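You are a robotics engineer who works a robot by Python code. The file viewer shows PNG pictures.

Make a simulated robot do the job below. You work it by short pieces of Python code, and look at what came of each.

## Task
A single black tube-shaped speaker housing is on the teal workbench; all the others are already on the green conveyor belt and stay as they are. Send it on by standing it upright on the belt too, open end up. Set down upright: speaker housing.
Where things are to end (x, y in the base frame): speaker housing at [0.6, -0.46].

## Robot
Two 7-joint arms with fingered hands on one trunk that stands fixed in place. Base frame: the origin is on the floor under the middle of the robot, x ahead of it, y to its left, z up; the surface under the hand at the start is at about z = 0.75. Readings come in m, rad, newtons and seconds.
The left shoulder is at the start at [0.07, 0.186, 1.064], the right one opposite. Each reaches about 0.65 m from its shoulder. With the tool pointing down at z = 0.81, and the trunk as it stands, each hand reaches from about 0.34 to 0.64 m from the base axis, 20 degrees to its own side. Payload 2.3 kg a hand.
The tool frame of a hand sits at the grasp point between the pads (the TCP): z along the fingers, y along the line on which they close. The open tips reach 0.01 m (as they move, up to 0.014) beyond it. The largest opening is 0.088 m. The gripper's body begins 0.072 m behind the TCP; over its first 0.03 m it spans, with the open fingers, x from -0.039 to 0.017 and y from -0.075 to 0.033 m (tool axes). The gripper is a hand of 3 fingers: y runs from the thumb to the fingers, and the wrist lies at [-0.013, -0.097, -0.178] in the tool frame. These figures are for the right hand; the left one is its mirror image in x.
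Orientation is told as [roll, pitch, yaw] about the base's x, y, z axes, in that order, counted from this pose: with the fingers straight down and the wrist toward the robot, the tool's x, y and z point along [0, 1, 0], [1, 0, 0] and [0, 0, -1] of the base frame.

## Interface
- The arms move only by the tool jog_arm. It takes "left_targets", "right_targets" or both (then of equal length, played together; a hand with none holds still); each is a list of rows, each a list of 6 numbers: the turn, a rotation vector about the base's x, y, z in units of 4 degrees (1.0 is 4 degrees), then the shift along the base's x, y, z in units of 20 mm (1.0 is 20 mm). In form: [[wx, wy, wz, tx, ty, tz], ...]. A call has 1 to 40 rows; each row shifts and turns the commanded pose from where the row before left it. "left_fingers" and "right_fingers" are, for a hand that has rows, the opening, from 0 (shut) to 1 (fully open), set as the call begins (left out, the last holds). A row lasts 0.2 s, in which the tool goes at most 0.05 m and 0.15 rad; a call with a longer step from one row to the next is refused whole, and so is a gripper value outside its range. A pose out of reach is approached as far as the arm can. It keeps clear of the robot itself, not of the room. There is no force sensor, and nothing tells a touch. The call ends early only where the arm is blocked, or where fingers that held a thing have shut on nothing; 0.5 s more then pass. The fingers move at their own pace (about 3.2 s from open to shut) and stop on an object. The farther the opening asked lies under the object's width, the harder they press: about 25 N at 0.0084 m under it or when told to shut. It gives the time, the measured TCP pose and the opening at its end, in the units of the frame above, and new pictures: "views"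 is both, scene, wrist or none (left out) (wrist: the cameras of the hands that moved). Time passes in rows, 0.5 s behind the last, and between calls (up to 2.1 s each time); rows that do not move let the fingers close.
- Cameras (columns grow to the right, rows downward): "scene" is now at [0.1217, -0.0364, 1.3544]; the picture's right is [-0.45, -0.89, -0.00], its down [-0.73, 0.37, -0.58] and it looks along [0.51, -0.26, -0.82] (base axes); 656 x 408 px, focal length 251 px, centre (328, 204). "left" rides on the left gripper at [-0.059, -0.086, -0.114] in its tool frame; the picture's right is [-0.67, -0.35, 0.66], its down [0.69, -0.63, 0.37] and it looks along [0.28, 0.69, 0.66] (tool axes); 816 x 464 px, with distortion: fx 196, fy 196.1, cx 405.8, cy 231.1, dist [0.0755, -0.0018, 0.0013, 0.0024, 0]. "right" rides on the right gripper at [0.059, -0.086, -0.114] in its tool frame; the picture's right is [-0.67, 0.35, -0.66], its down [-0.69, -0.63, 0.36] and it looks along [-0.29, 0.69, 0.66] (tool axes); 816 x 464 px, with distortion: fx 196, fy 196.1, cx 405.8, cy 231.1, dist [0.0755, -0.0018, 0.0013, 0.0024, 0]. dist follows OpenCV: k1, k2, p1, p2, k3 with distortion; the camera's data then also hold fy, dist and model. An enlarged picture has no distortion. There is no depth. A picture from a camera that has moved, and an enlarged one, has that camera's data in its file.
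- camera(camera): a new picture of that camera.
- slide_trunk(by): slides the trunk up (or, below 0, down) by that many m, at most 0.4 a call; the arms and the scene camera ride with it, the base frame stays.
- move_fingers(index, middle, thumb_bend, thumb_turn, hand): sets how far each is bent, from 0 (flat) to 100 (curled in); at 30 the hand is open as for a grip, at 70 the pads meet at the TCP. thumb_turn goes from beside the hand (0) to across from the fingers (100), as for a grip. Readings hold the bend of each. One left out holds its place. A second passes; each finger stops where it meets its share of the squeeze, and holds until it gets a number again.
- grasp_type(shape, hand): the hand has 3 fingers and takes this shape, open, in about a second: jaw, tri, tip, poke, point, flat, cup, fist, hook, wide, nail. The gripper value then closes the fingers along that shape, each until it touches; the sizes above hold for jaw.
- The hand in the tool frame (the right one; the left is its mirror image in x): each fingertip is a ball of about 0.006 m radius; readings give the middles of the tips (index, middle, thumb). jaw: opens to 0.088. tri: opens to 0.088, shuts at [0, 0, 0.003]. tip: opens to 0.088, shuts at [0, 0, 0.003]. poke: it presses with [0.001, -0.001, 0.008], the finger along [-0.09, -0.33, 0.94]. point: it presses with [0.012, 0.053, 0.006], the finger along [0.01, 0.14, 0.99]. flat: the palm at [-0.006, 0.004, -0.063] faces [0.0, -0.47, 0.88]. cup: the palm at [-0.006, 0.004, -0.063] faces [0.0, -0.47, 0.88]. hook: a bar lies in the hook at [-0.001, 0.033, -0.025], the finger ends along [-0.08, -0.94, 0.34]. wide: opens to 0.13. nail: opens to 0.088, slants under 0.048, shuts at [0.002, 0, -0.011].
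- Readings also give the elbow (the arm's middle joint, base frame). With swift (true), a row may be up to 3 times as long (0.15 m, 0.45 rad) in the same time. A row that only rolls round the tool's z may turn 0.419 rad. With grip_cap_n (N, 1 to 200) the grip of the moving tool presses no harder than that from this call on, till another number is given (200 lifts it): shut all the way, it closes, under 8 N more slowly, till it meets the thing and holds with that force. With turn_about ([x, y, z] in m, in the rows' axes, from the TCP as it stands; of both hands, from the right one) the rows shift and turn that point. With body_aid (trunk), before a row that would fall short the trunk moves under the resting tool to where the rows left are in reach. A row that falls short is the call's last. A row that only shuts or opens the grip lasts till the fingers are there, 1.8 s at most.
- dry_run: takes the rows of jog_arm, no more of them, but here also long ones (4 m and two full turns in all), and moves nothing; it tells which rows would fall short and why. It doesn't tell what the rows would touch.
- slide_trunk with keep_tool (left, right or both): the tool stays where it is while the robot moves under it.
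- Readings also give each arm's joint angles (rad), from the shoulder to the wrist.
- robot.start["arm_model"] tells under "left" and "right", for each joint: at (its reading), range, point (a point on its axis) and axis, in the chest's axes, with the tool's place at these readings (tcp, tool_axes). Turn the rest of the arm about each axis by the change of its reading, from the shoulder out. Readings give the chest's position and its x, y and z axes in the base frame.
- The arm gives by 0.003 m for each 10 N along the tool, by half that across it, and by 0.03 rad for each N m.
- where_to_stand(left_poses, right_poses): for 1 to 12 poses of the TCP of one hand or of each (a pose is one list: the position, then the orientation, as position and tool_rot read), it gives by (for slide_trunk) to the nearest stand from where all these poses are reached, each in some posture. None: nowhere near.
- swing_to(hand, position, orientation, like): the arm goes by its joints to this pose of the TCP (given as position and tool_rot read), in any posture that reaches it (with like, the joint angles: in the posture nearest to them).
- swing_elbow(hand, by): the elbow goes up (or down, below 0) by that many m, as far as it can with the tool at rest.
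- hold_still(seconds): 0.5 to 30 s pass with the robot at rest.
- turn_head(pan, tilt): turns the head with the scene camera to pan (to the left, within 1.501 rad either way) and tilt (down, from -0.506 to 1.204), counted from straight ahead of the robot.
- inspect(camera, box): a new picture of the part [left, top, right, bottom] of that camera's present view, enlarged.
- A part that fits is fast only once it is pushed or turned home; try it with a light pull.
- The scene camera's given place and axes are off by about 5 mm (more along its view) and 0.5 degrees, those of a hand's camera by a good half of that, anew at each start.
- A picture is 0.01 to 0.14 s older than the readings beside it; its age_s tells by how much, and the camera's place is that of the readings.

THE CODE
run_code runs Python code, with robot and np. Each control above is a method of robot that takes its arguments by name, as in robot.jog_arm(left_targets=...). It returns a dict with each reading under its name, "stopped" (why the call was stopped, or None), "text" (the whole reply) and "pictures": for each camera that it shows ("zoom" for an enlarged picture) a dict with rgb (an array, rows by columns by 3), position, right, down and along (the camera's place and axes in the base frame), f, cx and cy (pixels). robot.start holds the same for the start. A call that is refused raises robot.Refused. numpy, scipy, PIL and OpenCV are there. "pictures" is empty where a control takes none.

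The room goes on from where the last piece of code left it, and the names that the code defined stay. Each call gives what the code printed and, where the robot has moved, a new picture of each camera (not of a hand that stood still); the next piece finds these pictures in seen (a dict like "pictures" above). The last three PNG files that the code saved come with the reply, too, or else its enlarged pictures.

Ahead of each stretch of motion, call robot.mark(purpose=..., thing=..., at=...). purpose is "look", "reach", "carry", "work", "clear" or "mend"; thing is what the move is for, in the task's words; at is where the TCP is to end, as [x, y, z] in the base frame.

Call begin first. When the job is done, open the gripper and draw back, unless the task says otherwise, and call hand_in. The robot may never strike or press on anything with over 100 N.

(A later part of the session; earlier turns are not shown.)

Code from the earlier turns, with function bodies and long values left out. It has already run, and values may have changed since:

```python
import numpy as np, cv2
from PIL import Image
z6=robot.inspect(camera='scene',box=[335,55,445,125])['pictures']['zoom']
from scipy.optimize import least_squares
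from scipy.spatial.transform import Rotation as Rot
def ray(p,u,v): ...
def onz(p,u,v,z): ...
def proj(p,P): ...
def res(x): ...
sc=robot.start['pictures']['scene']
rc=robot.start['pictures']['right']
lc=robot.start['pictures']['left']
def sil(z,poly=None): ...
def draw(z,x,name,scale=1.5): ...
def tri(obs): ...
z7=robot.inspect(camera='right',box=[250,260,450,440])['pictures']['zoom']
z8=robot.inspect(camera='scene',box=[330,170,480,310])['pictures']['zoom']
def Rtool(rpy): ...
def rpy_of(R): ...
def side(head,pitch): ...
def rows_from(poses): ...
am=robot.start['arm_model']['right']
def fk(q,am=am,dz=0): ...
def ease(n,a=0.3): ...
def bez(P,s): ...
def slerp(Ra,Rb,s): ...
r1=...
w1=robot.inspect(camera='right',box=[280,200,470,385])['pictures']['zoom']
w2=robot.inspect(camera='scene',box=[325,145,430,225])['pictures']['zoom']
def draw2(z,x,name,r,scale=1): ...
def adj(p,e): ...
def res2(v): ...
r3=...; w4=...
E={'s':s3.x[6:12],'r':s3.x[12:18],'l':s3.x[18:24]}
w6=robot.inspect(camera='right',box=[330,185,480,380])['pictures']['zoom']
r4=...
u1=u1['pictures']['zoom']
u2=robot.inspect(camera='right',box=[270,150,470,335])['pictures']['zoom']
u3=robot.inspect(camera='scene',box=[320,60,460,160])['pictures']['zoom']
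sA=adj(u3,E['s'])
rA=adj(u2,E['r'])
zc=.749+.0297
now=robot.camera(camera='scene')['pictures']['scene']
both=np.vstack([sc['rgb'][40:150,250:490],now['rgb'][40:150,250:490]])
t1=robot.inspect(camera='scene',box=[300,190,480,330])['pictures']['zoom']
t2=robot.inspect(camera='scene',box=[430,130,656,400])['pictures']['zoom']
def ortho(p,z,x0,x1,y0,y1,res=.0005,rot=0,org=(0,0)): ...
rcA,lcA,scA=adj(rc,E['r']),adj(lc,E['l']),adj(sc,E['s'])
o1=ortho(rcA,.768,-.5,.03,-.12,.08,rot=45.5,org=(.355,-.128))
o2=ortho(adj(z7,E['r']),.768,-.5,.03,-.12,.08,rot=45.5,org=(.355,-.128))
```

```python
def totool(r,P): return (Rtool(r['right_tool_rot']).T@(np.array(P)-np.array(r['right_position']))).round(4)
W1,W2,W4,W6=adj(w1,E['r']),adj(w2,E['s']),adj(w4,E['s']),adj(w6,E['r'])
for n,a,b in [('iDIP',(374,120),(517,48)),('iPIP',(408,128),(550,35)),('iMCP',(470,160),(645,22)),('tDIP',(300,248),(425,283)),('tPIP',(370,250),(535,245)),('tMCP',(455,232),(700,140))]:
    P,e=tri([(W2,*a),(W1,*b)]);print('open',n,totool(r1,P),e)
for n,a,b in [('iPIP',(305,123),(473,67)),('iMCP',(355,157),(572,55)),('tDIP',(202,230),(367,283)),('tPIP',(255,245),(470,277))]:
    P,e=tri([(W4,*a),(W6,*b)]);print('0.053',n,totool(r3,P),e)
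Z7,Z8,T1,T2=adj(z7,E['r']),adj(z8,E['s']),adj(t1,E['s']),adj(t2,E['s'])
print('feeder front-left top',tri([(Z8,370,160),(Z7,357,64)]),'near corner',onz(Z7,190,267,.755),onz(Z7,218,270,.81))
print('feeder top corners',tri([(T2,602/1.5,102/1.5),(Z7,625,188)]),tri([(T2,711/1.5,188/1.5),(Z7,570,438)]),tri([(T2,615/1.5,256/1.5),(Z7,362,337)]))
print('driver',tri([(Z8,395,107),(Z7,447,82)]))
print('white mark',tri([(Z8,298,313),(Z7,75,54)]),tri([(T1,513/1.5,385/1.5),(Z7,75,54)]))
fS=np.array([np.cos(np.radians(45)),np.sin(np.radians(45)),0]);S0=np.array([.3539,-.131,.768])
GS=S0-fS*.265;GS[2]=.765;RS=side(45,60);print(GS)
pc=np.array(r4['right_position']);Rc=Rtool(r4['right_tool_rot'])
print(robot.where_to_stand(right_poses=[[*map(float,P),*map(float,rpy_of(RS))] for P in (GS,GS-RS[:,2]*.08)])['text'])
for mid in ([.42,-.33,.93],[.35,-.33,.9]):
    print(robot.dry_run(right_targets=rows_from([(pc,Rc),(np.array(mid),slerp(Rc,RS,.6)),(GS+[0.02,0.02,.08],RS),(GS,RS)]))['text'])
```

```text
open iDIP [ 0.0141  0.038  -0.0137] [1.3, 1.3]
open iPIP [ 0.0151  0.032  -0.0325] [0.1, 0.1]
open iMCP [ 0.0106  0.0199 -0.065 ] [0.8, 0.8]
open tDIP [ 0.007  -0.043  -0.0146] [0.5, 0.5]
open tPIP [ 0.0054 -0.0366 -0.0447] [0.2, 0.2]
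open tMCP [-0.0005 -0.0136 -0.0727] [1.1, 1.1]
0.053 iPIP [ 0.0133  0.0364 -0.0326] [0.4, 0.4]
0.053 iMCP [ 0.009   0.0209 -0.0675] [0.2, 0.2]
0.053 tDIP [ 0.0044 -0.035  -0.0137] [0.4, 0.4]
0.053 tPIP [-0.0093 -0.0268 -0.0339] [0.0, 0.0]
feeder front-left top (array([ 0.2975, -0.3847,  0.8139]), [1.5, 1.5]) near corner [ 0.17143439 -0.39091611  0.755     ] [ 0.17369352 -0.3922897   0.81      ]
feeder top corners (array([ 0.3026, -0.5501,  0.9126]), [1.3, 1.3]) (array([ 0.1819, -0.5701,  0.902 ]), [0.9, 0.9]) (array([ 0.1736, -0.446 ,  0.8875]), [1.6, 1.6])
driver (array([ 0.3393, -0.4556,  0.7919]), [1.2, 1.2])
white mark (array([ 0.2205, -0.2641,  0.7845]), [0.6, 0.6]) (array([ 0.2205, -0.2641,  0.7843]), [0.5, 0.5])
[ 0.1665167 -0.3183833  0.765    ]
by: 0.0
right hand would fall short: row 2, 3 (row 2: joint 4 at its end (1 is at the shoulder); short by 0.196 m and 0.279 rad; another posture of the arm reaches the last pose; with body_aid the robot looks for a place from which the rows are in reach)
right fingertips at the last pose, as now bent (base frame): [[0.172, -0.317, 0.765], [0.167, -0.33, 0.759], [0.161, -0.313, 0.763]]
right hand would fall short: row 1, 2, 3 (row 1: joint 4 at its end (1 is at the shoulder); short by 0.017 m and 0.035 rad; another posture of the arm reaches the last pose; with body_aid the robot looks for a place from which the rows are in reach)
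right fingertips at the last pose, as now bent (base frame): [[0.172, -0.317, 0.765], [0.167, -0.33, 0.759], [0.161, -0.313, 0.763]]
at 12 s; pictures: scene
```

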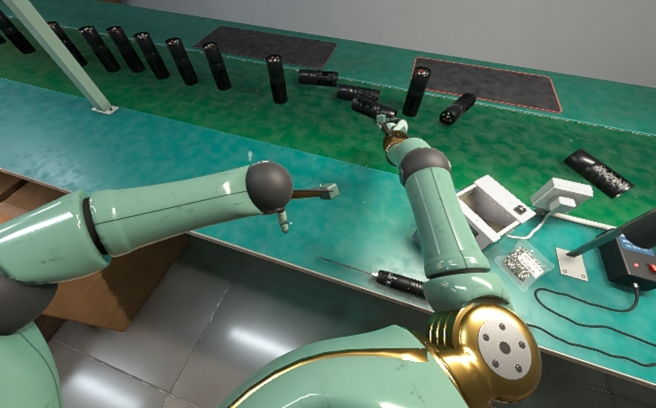

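```python
rng_=np.array(am['range'])
def ik(P,R,q,dz=0,w=.02):
    q0=np.array(q,float);mid=rng_.mean(1);half=(rng_[:,1]-rng_[:,0])/2
    def f(q):
        p,Rr,_=fk(q,dz=dz);U,_,V=np.linalg.svd(Rr)
        return np.r_[(p-P)*30,Rot.from_matrix(U@V@R.T).as_rotvec()*6,w*3*(q-q0),w*((q-mid)/half)**3]
    s=least_squares(f,np.clip(q0,rng_[:,0]+.021,rng_[:,1]-.021),bounds=(rng_[:,0]+.02,rng_[:,1]-.02));return s.x,np.linalg.norm(s.fun[:6])/30
def lin(a,b,n): return [((1-s)*np.array(a[0])+s*np.array(b[0]),slerp(a[1],b[1],s)) for s in np.linspace(0,1,n+1)[1:]]
WR=np.array([-.013,-.097,-.178])
def sim(poses,q,dz,every=2):
    for i,(P,R) in enumerate(poses):
        q,e=ik(P,R,q,dz)
        if i%every==every-1 or e>.002:
            pts=fk(q,dz=dz)[2];print(np.round(P,3),'q',q.round(2),'err %.3f'%e,'elb',pts[3].round(2),'wr',pts[5].round(2))
    return q
for dz in (.12,.2):
    up=np.array([0,0,dz])
    way=[(pc+up,Rc),(np.array([.36,-.33,.92]),slerp(Rc,RS,.7)),(GS+[.02,.02,.09],RS),(GS,RS)]
    ps=[way[0]]+sum([lin(a,b,6) for a,b in zip(way[:-1],way[1:])],[])
    back=lin((GS,RS),(GS+[0,0,.04],RS),2)+lin((GS+[0,0,.04],RS),(np.array([.32,-.28,.83]),side(15,60)),4)+lin((np.array([.32,-.28,.83]),side(15,60)),(np.array([.42,-.36,.85]),side(-20,60)),4)
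    print(dz,robot.dry_run(right_targets=rows_from(ps+back))['text'])
    sim(ps[1:]+back,r4['right_joint angles'],dz)
```

```text
0.12 every row is in reach
right fingertips at the last pose, as now bent (base frame): [[0.422, -0.366, 0.73], [0.409, -0.367, 0.724], [0.421, -0.354, 0.728]]
[ 0.521 -0.417  0.973] q [ 1.97  0.46 -0.27  1.54 -0.07  0.76  1.29] err 0.000 elb [ 0.27 -0.29  1.24] wr [ 0.35 -0.36  1.06]
[ 0.44  -0.373  0.947] q [ 2.05  0.46 -0.37  1.96 -0.24  1.05  1.2 ] err 0.000 elb [ 0.26 -0.29  1.26] wr [ 0.27 -0.33  1.05]
[ 0.36 -0.33  0.92] q [ 1.98  0.46 -0.44  2.26 -0.37  1.33  1.05] err 0.000 elb [ 0.26 -0.29  1.24] wr [ 0.2  -0.31  1.04]
[ 0.302 -0.319  0.898] q [ 1.82  0.55 -0.47  2.35 -0.49  1.54  0.94] err 0.000 elb [ 0.26 -0.31  1.21] wr [ 0.15 -0.31  1.03]
[ 0.244 -0.309  0.877] q [ 1.59  0.67 -0.44  2.37 -0.61  1.73  0.78] err 0.000 elb [ 0.24 -0.34  1.17] wr [ 0.1  -0.3   1.02]
[ 0.187 -0.298  0.855] q [ 1.31  0.8  -0.33  2.33 -0.74  1.85  0.59] err 0.000 elb [ 0.21 -0.35  1.12] wr [ 0.05 -0.3   1.  ]
[ 0.18  -0.305  0.825] q [ 1.17  0.86 -0.18  2.17 -0.74  1.77  0.58] err 0.000 elb [ 0.2  -0.36  1.11] wr [ 0.04 -0.31  0.97]
[ 0.173 -0.312  0.795] q [ 1.01  0.88 -0.03  2.   -0.73  1.7   0.61] err 0.000 elb [ 0.18 -0.36  1.09] wr [ 0.03 -0.31  0.94]
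[ 0.167 -0.318  0.765] q [ 0.85  0.86  0.1   1.82 -0.71  1.65  0.66] err 0.000 elb [ 0.17 -0.36  1.07] wr [ 0.03 -0.32  0.91]
[ 0.167 -0.318  0.805] q [ 1.05  0.96 -0.06  2.03 -0.81  1.68  0.58] err 0.000 elb [ 0.17 -0.37  1.1 ] wr [ 0.03 -0.32  0.95]
[ 0.243 -0.299  0.818] q [ 1.32  0.94  0.13  2.23 -0.4   1.57  0.47] err 0.000 elb [ 0.2  -0.37  1.13] wr [ 0.11 -0.27  0.97]
[ 0.32 -0.28  0.83] q [1.43 0.81 0.47 2.18 0.16 1.52 0.41] err 0.000 elb [ 0.23 -0.34  1.14] wr [ 0.2  -0.21  0.98]
[ 0.37 -0.32  0.84] q [1.52 0.81 0.62 1.95 0.53 1.4  0.33] err 0.000 elb [ 0.24 -0.34  1.16] wr [ 0.27 -0.22  0.99]
[ 0.42 -0.36  0.85] q [1.51 0.72 0.76 1.55 0.88 1.33 0.18] err 0.000 elb [ 0.25 -0.32  1.16] wr [ 0.36 -0.23  1.  ]
0.2 every row is in reach
right fingertips at the last pose, as now bent (base frame): [[0.422, -0.366, 0.65], [0.409, -0.367, 0.644], [0.421, -0.354, 0.648]]
[ 0.521 -0.417  1.026] q [ 1.84  0.46 -0.24  1.46 -0.06  0.79  1.31] err 0.000 elb [ 0.27 -0.29  1.3 ] wr [ 0.35 -0.36  1.11]
[ 0.44  -0.373  0.973] q [ 1.78  0.46 -0.28  1.78 -0.2   1.11  1.24] err 0.000 elb [ 0.27 -0.29  1.28] wr [ 0.27 -0.33  1.08]
[ 0.36 -0.33  0.92] q [ 1.56  0.44 -0.26  1.95 -0.26  1.38  1.11] err 0.000 elb [ 0.27 -0.29  1.24] wr [ 0.2  -0.31  1.04]
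[ 0.302 -0.319  0.898] q [ 1.39  0.47 -0.25  2.   -0.32  1.56  1.04] err 0.000 elb [ 0.26 -0.29  1.21] wr [ 0.15 -0.31  1.03]
[ 0.244 -0.309  0.877] q [ 1.18  0.5  -0.21  2.   -0.37  1.71  0.96] err 0.000 elb [ 0.25 -0.3   1.17] wr [ 0.1  -0.3   1.02]
[ 0.187 -0.298  0.855] q [ 0.95  0.52 -0.15  1.94 -0.4   1.82  0.88] err 0.000 elb [ 0.22 -0.3   1.13] wr [ 0.05 -0.3   1.  ]
[ 0.18  -0.305  0.825] q [ 0.83  0.53 -0.07  1.75 -0.39  1.74  0.89] err 0.000 elb [ 0.2  -0.3   1.11] wr [ 0.04 -0.31  0.97]
[ 0.173 -0.312  0.795] q [ 0.69  0.52  0.    1.54 -0.38  1.64  0.93] err 0.000 elb [ 0.18 -0.3   1.1 ] wr [ 0.03 -0.31  0.94]
[ 0.167 -0.318  0.765] q [ 0.55  0.5   0.07  1.29 -0.36  1.54  0.97] err 0.000 elb [ 0.16 -0.29  1.08] wr [ 0.03 -0.32  0.91]
[ 0.167 -0.318  0.805] q [ 0.7   0.57 -0.    1.58 -0.43  1.67  0.92] err 0.000 elb [ 0.18 -0.31  1.1 ] wr [ 0.03 -0.32  0.95]
[ 0.243 -0.299  0.818] q [ 1.    0.56  0.14  1.79 -0.18  1.52  0.83] err 0.000 elb [ 0.22 -0.3   1.14] wr [ 0.11 -0.27  0.97]
[ 0.32 -0.28  0.83] q [1.2  0.5  0.36 1.77 0.22 1.36 0.69] err 0.000 elb [ 0.25 -0.29  1.17] wr [ 0.2  -0.21  0.98]
[ 0.37 -0.32  0.84] q [1.28 0.53 0.48 1.56 0.55 1.18 0.56] err 0.000 elb [ 0.26 -0.29  1.19] wr [ 0.27 -0.22  0.99]
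[ 0.42 -0.36  0.85] q [1.26 0.48 0.64 1.13 0.96 1.07 0.26] err 0.000 elb [ 0.26 -0.28  1.18] wr [ 0.36 -0.23  1.  ]
at 12 s; pictures: scene
```

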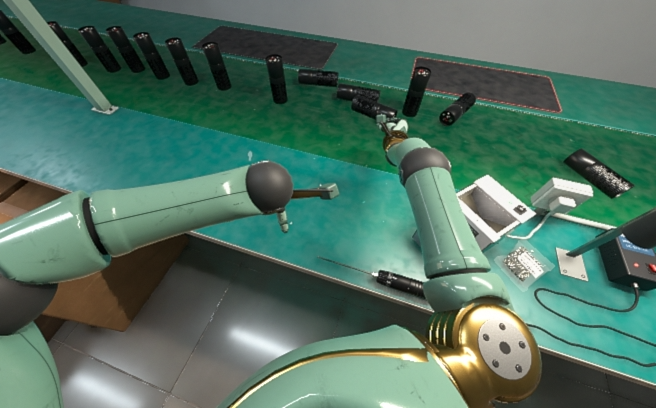

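```python
def pose(r): return np.array(r['right_position']),Rtool(r['right_tool_rot'])
def brief(r): print('t',r['t'],'stopped',r['stopped'],'\n pos',r['right_position'],'rot',r['right_tool_rot'],'open',r['right_opening'],r['right_bend'],'\n tips',r['right_fingertips'],'\n q',r['right_joint angles'],'elbow',r['right_elbow'],'chest',r['chest position'])
def curve(ctrl,Ra,Rb,n,a=.3,rs=lambda e:e):
    ss=np.linspace(0,1,300);PP=np.array([bez(ctrl,s) for s in ss]);L=np.r_[0,np.cumsum(np.linalg.norm(np.diff(PP,axis=0),axis=1))]
    return [(bez(ctrl,np.interp(e*L[-1],L,ss)),slerp(Ra,Rb,rs(e))) for e in ease(n,a)]
F=lambda P:[float(a) for a in P]
robot.mark(purpose='mend',thing='screwdriver, to roll the fallen speaker housing back into reach',at=F(GS))
r5=robot.slide_trunk(by=.14);brief(r5)
pc,Rc=pose(r5)
preS=GS+[-.012,.0,.062]
rows=rows_from(curve([pc,[.40,-.31,.94],[.17,-.285,.90],preS],Rc,RS,20,.25))
d=robot.dry_run(right_targets=rows);print(d['text'])
if d['text'].startswith('every row'):
    r6=robot.jog_arm(right_targets=rows,right_fingers=.66,views='both');brief(r6)
    g1=robot.inspect(camera='right',box=[280,200,560,464])['pictures']['zoom']
    g2=robot.inspect(camera='scene',box=[300,240,470,360])['pictures']['zoom']
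```

```text
t 14.0 stopped None 
 pos [0.6003, -0.4601, 1.02] rot [1.134, 0.007, -1.5] open 0.0001 [69.0, 70.0, 70.0, 100.0] 
 tips [[0.0062, 0.0026, 0.0044], [-0.0086, 0.0051, 0.0031], [-0.0009, -0.0034, 0.0019]] 
 q [1.726, 0.41, -0.236, 0.911, 0.284, 0.41, 1.264] elbow [0.2811, -0.2822, 1.213] chest [0.0074, -0.0037, 1.2051]
every row is in reach
right fingertips at the last pose, as now bent (base frame): [[0.16, -0.315, 0.827], [0.152, -0.326, 0.82], [0.15, -0.315, 0.825]]
t 18.6 stopped None 
 pos [0.1535, -0.3198, 0.8288] rot [0.525, -0.002, -0.783] open 0.0602 [44.0, 44.0, 42.0, 99.0] 
 tips [[0.0048, 0.0351, 0.0029], [-0.0088, 0.0358, 0.0026], [0.0003, -0.036, 0.0034]] 
 q [0.969, 0.967, -0.035, 2.037, -0.831, 1.749, 0.56] elbow [0.1622, -0.3746, 1.1149] chest [0.005, -0.003, 1.206]
at 19 s; pictures: scene, right, left, 060_zoom.png, 061_zoom.png
```

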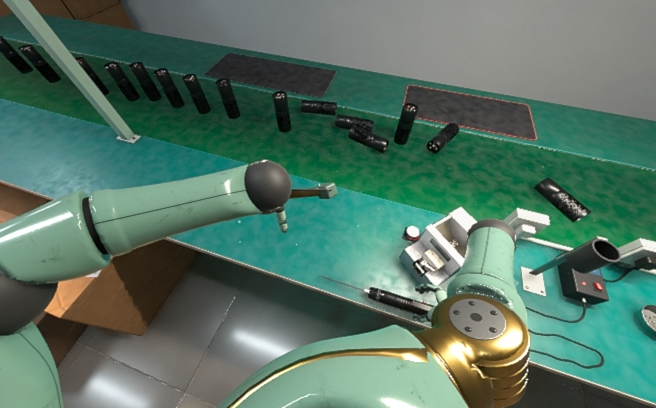

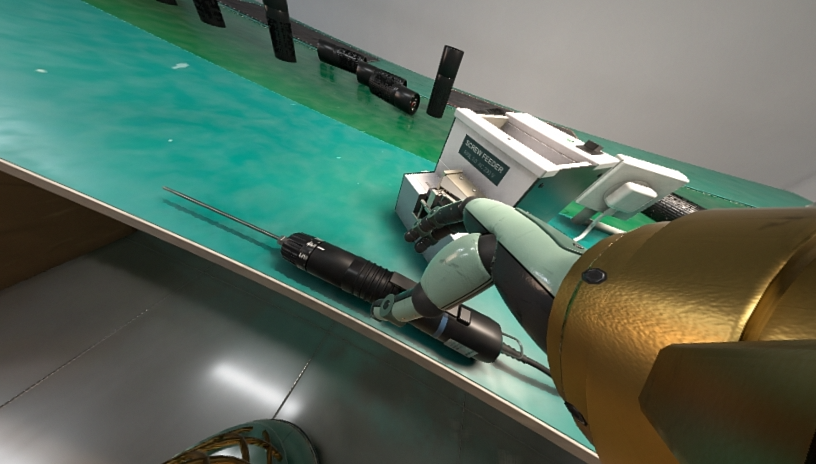

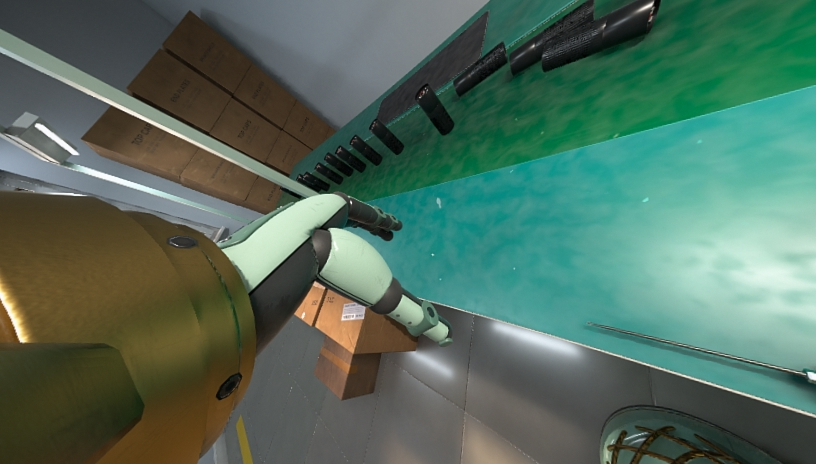

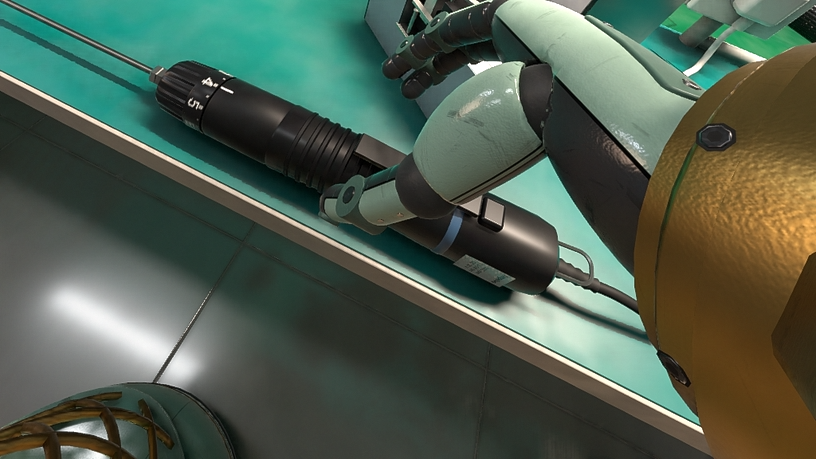

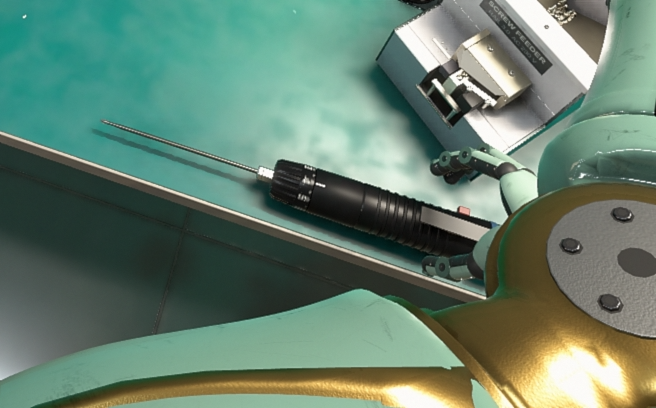

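```python
G1,G2=adj(g1,E['r']),adj(g2,E['s']);R6=adj(r6['pictures']['right'],E['r'])
ref_scene=r6['pictures']['scene'];ref_right=r6['pictures']['right']
lS=np.array([-fS[1],fS[0],0])
def sl(P): P=np.array(P);return np.round([(P-S0)@fS,(P-S0)@lS,P[2]],4)
for n,o in [('mark',[(Z7,75,54),(G1,227,90),(G2,321,185)]),('leverL',[(Z7,57,209),(G1,355,151),(G2,420,220)]),('leverR',[(Z7,87,206),(G1,365,134),(G2,423,206)]),('hinge',[(Z7,67,387),(G1,493,210)]),('tip',[(rcA,226,176),(R6,163,187),(G2,101,122),(lcA,575,312)]),('chuck',[(rcA,224,253),(G1,159,76),(G2,266,174)]),('feeder corner',[(Z7,218,270),(G2,478,155)])]:
    P,e=tri(o);print(n,sl(P),e)
def overlay(z,curves,name,r=None,scale=1.5,gam=.65):
    im=cv2.resize(z['rgb'],None,fx=scale,fy=scale,interpolation=cv2.INTER_CUBIC);im=(255*(im/255.)**gam).astype(np.uint8)
    for C in curves:
        for u,v in proj(z,C):
            if abs(u)<5000 and abs(v)<5000: cv2.circle(im,(int(round((u+.5)*scale-.5)),int(round((v+.5)*scale-.5))),1,(255,0,0),-1)
    if r is not None:
        p,R=pose(r);Q=p+np.array(r['right_fingertips'])@R.T
        for P,(u,v) in zip(Q,proj(z,Q)): cv2.circle(im,(int(round(u*scale)),int(round(v*scale))),max(1,int(scale*.006*z['f']/abs((P-z['position'])@z['along']))),(255,255,0),1)
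    Image.fromarray(im).save(name)
def ring(c,ax,r,n=40):
    ax=np.array(ax,float)/np.linalg.norm(ax);a=np.cross(ax,[.3,.2,.9]);a/=np.linalg.norm(a);b=np.cross(ax,a);t=np.linspace(0,2*np.pi,n)[:,None]
    return np.array(c)+r*(np.cos(t)*a+np.sin(t)*b)
cs=[ring(S0+fS*s,fS,.0175) for s in(-.16,-.2,-.24,-.265,-.33,-.38)]+[S0+np.linspace(-.15,0,20)[:,None]*fS]
overlay(G1,cs,'a.png',r6);overlay(G2,cs,'b.png',r6);overlay(Z7,cs,'c.png')
```

```text
mark [-0.189  -0.0008  0.783 ] [1.3, 1.9, 0.9]
leverL [-0.2661  0.0053  0.7958] [1.9, 2.2, 0.9]
leverR [-0.2672 -0.0059  0.7959] [1.1, 1.7, 0.9]
hinge [-3.401e-01 -4.000e-04  7.945e-01] [0.3, 0.3]
tip [ 8.000e-04 -5.000e-04  7.612e-01] [0.5, 1.9, 1.3, 0.7]
chuck [-0.144  -0.      0.7673] [2.6, 1.2, 1.5]
feeder corner [-0.3145 -0.068   0.7697] [3.8, 3.8]
at 19 s; pictures: a.png, b.png, c.png
```

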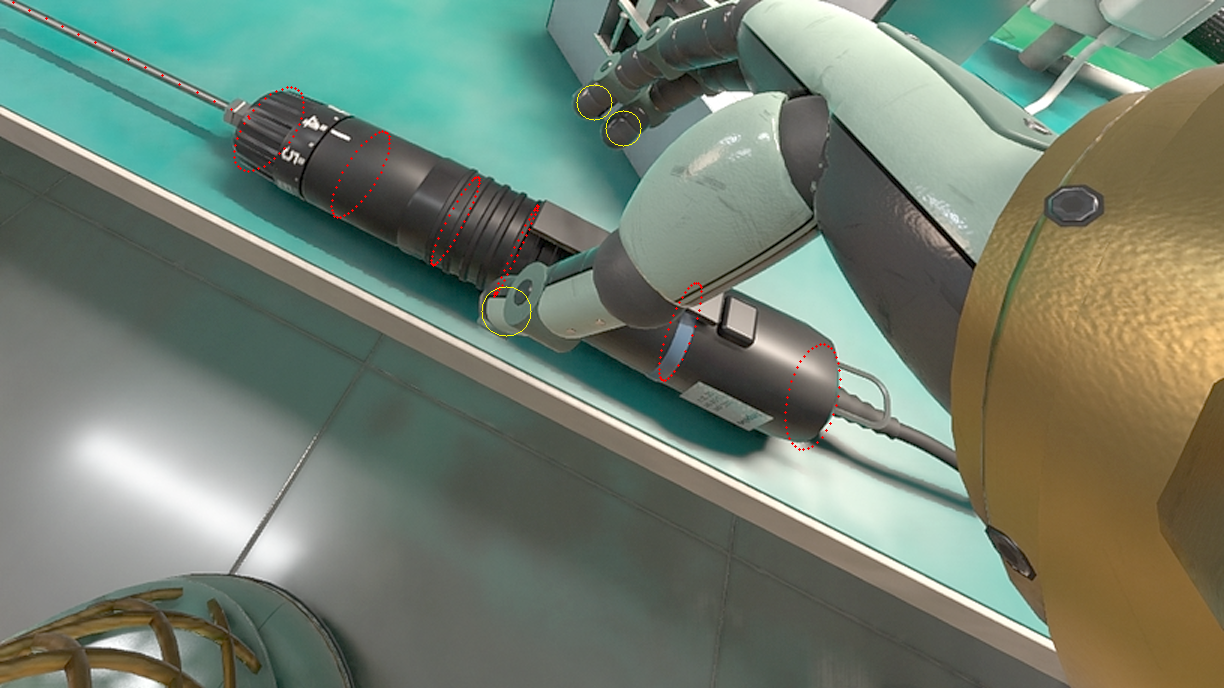

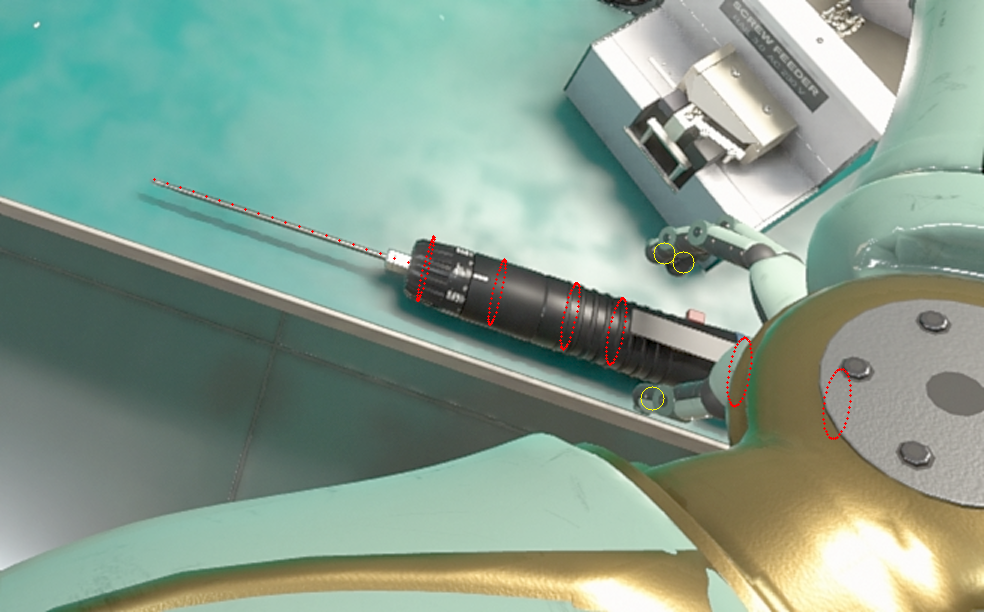

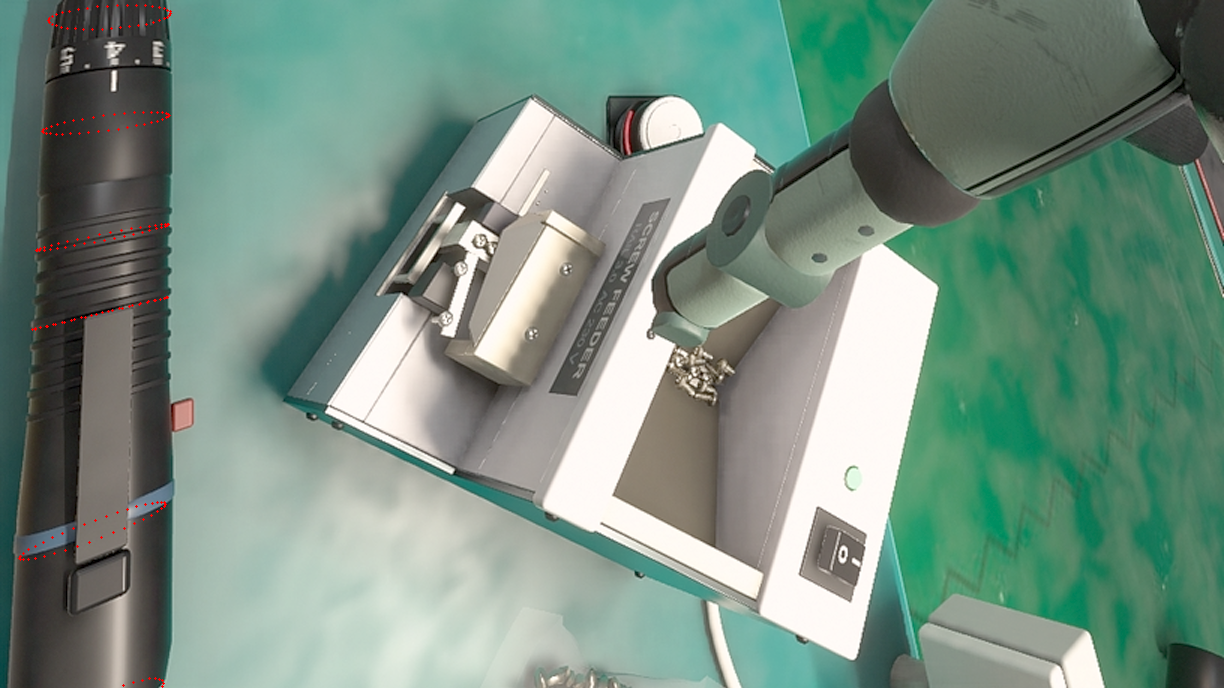

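```python
GS=S0-fS*.268;GS[2]=.7645
rows=rows_from(curve([preS,GS+[0,0,.035],GS],RS,RS,6,.3))
r7=robot.jog_arm(right_targets=rows,views='both');brief(r7)
g3=robot.inspect(camera='right',box=[330,180,560,360])['pictures']['zoom']
g4=robot.inspect(camera='scene',box=[360,265,460,335])['pictures']['zoom']
overlay(adj(g3,E['r']),cs,'a.png',r7);overlay(adj(g4,E['s']),cs,'b.png',r7)
```

```text
t 20.2 stopped None 
 pos [0.163, -0.321, 0.764] rot [0.525, -0.004, -0.783] open 0.0599 [44.0, 44.0, 42.0, 99.0] 
 tips [[0.0048, 0.0351, 0.0029], [-0.0088, 0.0358, 0.0026], [0.0003, -0.036, 0.0034]] 
 q [0.723, 0.829, 0.199, 1.696, -0.686, 1.621, 0.679] elbow [0.1584, -0.3529, 1.0706] chest [0.003, -0.0038, 1.205]
at 20 s; pictures: scene, right, a.png, b.png
```

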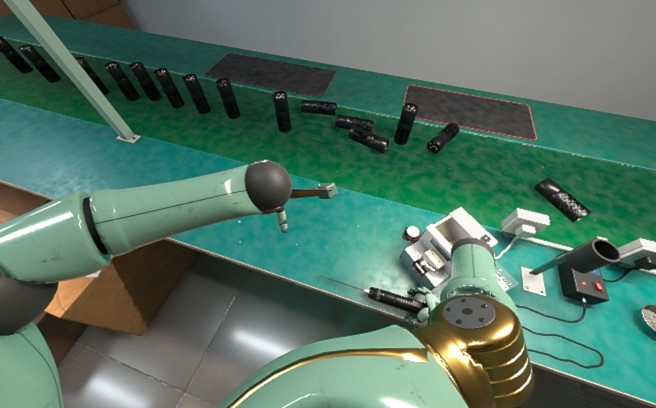

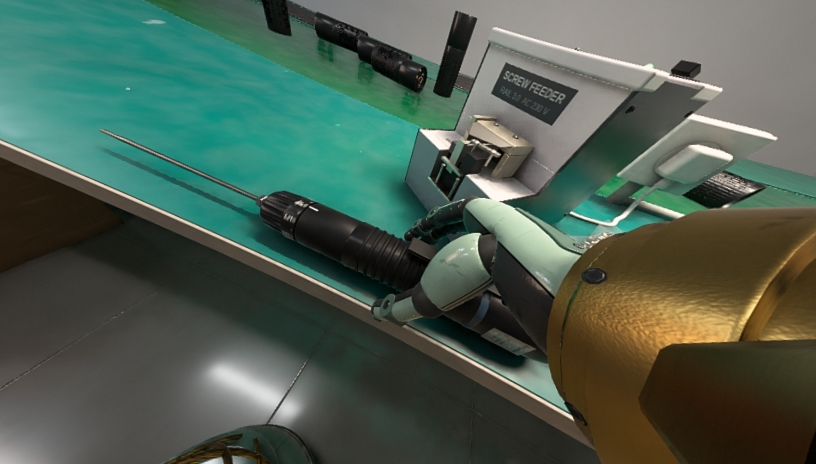

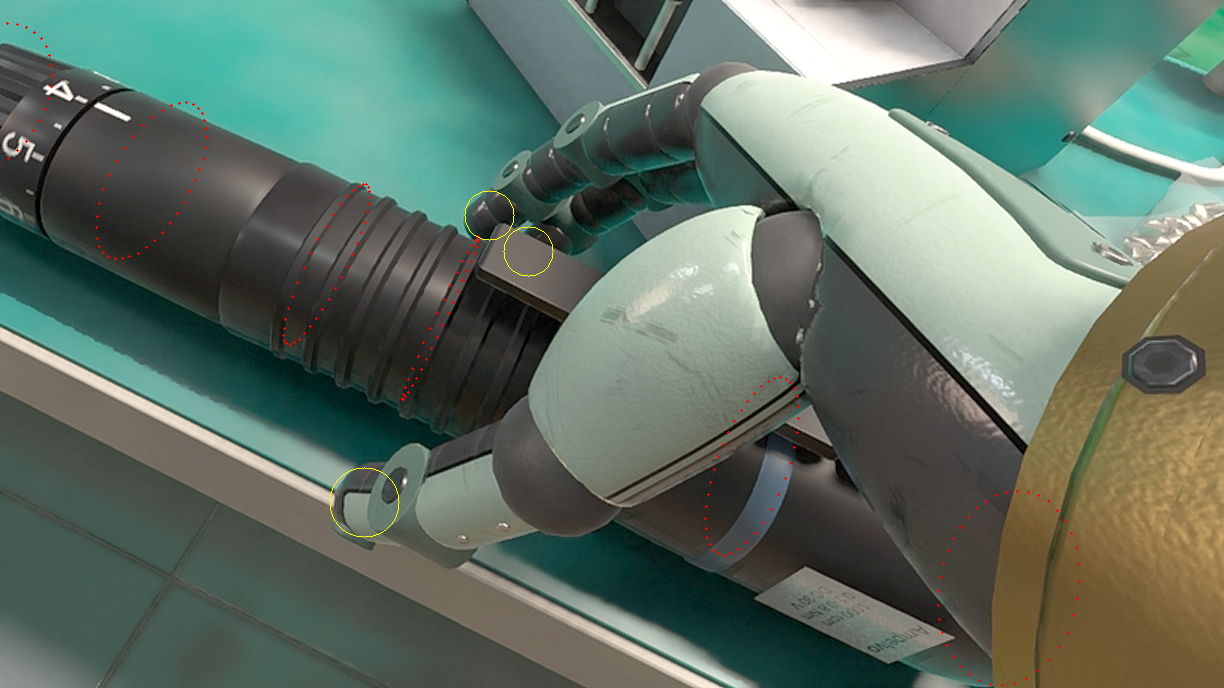

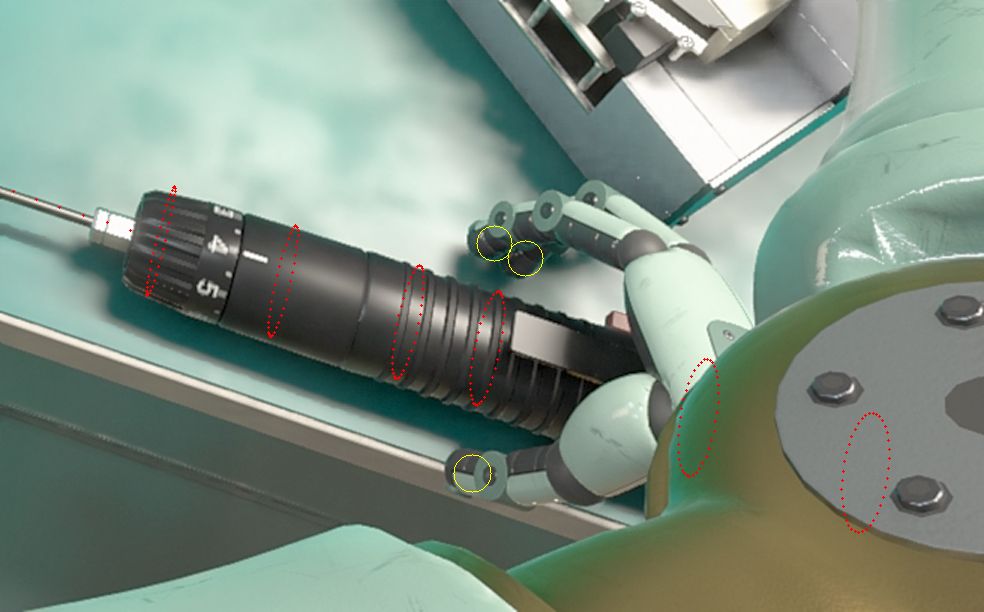

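```python
r8=robot.jog_arm(right_targets=[[0]*6],right_fingers=.25,grip_cap_n=25,views='wrist');brief(r8)
g5=robot.inspect(camera='right',box=[330,180,560,360])['pictures']['zoom']
overlay(adj(g5,E['r']),cs,'a.png',r8,1)
if .026<r8['right_opening']<.04:
    r9=robot.jog_arm(right_targets=[[0,0,0,0,0,a] for a in(.1,.15,.15,.1)],views='both');brief(r9)
    g6=robot.inspect(camera='right',box=[330,180,560,360])['pictures']['zoom']
    g7=robot.inspect(camera='scene',box=[360,265,460,335])['pictures']['zoom']
    c2=[c+[0,0,.01] for c in cs]
    overlay(adj(g6,E['r']),c2,'b.png',r9,1);overlay(adj(g7,E['s']),c2,'c.png',r9)
```

```text
t 21.7 stopped None 
 pos [0.1629, -0.3209, 0.7637] rot [0.525, -0.004, -0.785] open 0.0274 [57.0, 59.0, 55.0, 100.0] 
 tips [[0.005, 0.0209, 0.0029], [-0.01, 0.0172, 0.0037], [-0.0003, -0.0218, 0.0017]] 
 q [0.724, 0.829, 0.199, 1.7, -0.684, 1.621, 0.677] elbow [0.1584, -0.3529, 1.0706] chest [0.0031, -0.0043, 1.2051]
t 22.9 stopped None 
 pos [0.1621, -0.3195, 0.7755] rot [0.522, 0.001, -0.784] open 0.0268 [58.0, 58.0, 60.0, 100.0] 
 tips [[0.005, 0.0209, 0.0029], [-0.0085, 0.0192, 0.0027], [-0.0013, -0.0225, 0.0019]] 
 q [0.768, 0.855, 0.166, 1.77, -0.707, 1.648, 0.651] elbow [0.1617, -0.3563, 1.0767] chest [0.0044, -0.0048, 1.206]
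at 23 s; pictures: scene, right, a.png, b.png, c.png
```

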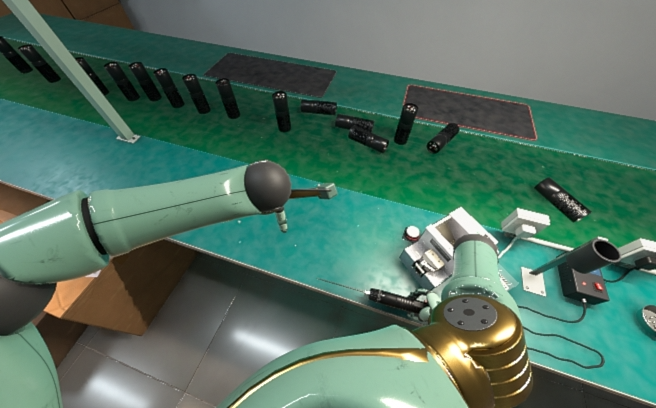

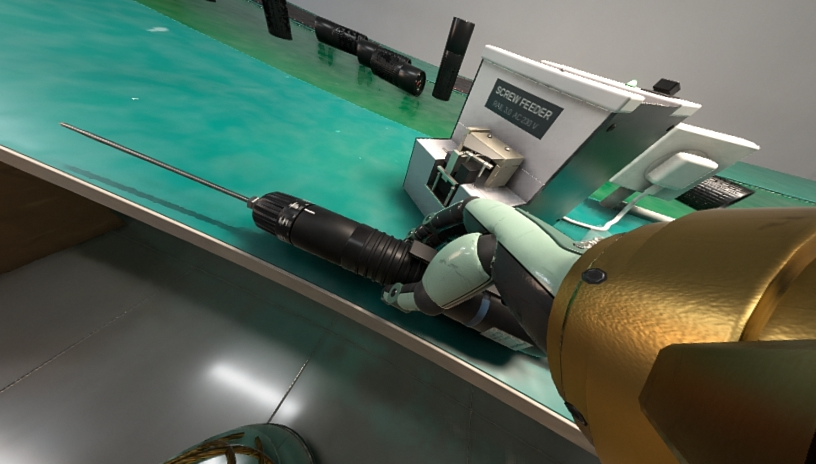

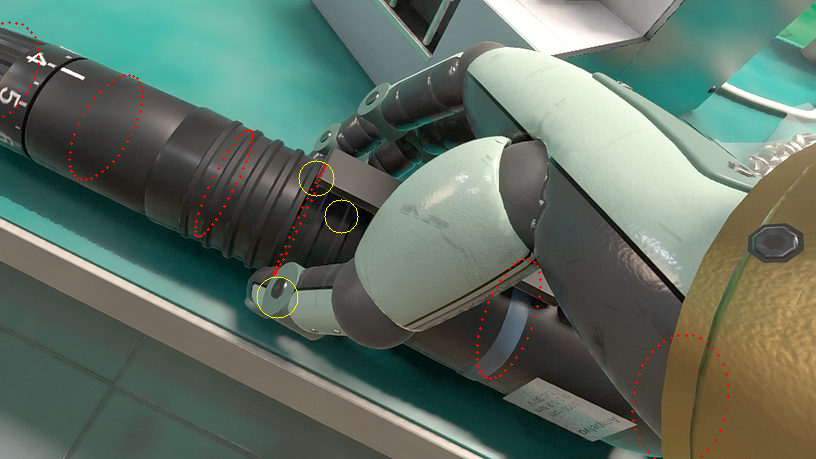

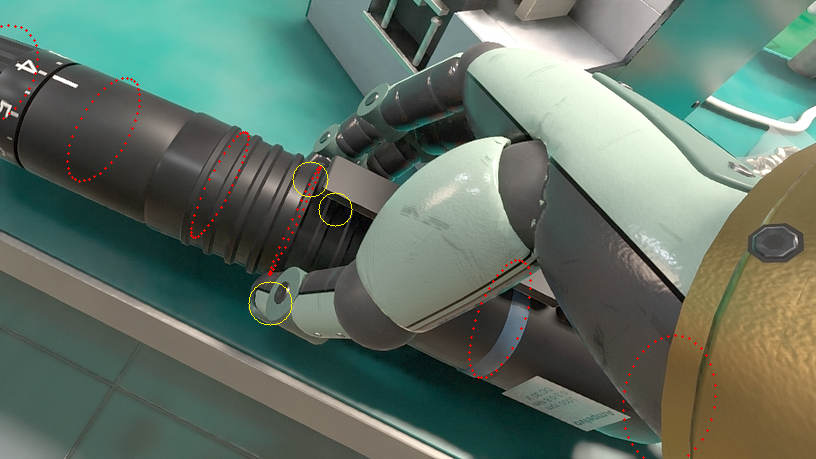

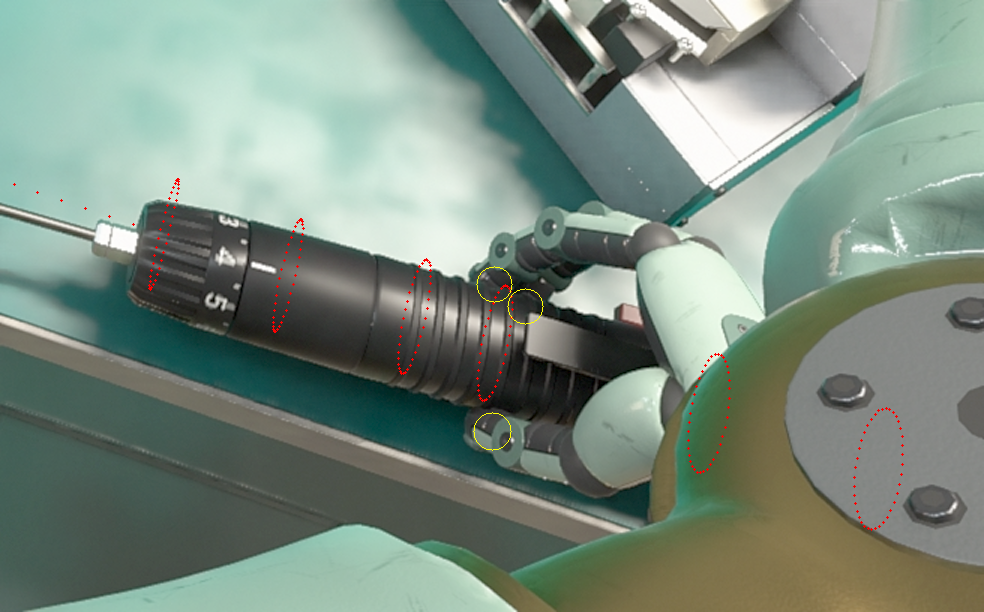

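```python
def zoom_at(cam,P,half=25,pic=None):
    p=pic or robot.camera(camera=cam)['pictures'][cam]
    u,v=proj(adj(p,E[cam[0]]),P)[0];H,W=p['rgb'].shape[:2]
    b=[int(max(0,u-half)),int(max(0,v-half*.6)),int(min(W,u+half)),int(min(H,v+half*.6))]
    return adj(robot.inspect(camera=cam,box=b)['pictures']['zoom'],E[cam[0]])
Pm=S0-fS*.07+[0,0,.015]
h1=zoom_at('right',Pm,130);h2=zoom_at('scene',Pm,42);h3=zoom_at('left',Pm,130)
for n,h in zip('abc',(h1,h2,h3)): overlay(h,[],n+'.png',None,1)
```

```text
at 23 s; pictures: a.png, b.png, c.png
```

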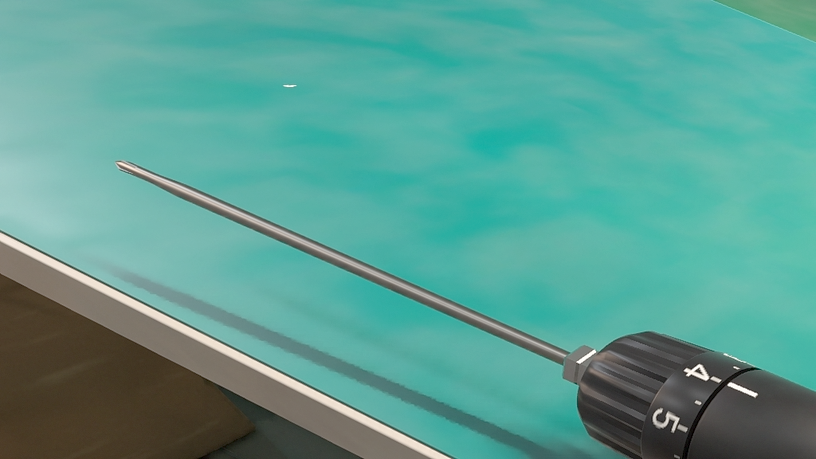

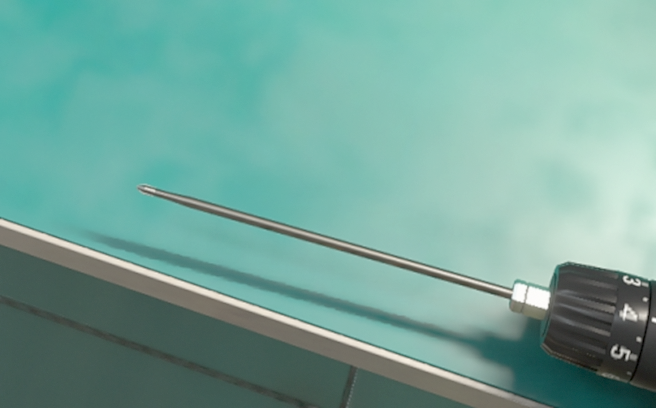

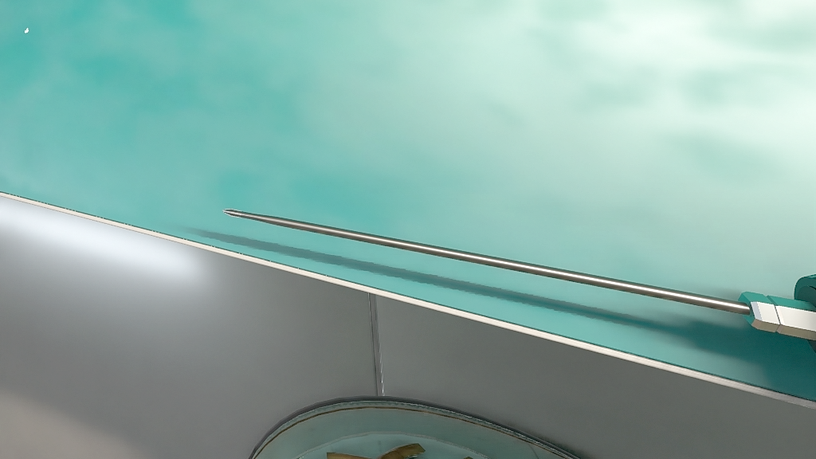

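```python
tipP,e1=tri([(h1,116,163),(h2,138,187),(h3,225,212)]);chP,e2=tri([(h1,570,360),(h2,514,294),(h3,746,309)])
print(sl(tipP),e1,sl(chP),e2);dd=(tipP-chP)/np.linalg.norm(tipP-chP);print('pitch up',np.degrees(np.arcsin(dd[2])),'heading',np.degrees(np.arctan2(dd[1],dd[0])))
print('tool',totool(r9,tipP),totool(r9,chP))
Hc=np.array([.785,-.569,.779])
k1=zoom_at('scene',Hc,45);k2=zoom_at('left',Hc,90);k3=zoom_at('right',Hc,60)
A0=np.array([.712,-.61,zc]);u0=np.array([np.cos(np.radians(29.5)),np.sin(np.radians(29.5)),0])
def tube(A,u): return [ring(A,u,.0297),ring(A+u*.163,u,.0297)]
for n,h in zip('abc',(k1,k2,k3)): overlay(h,tube(A0,u0),n+'.png',None,1.25)
```

```text
[1.000e-04 1.400e-02 7.813e-01] [0.2, 0.6, 0.4] [-0.1395  0.0077  0.7805] [0.5, 0.8, 0.5]
pitch up 0.32788025384656855 heading 47.5801908066886
tool [ 0.2361 -0.0113  0.1291] [ 0.1147 -0.0052  0.0602]
at 23 s; pictures: a.png, b.png, c.png
```

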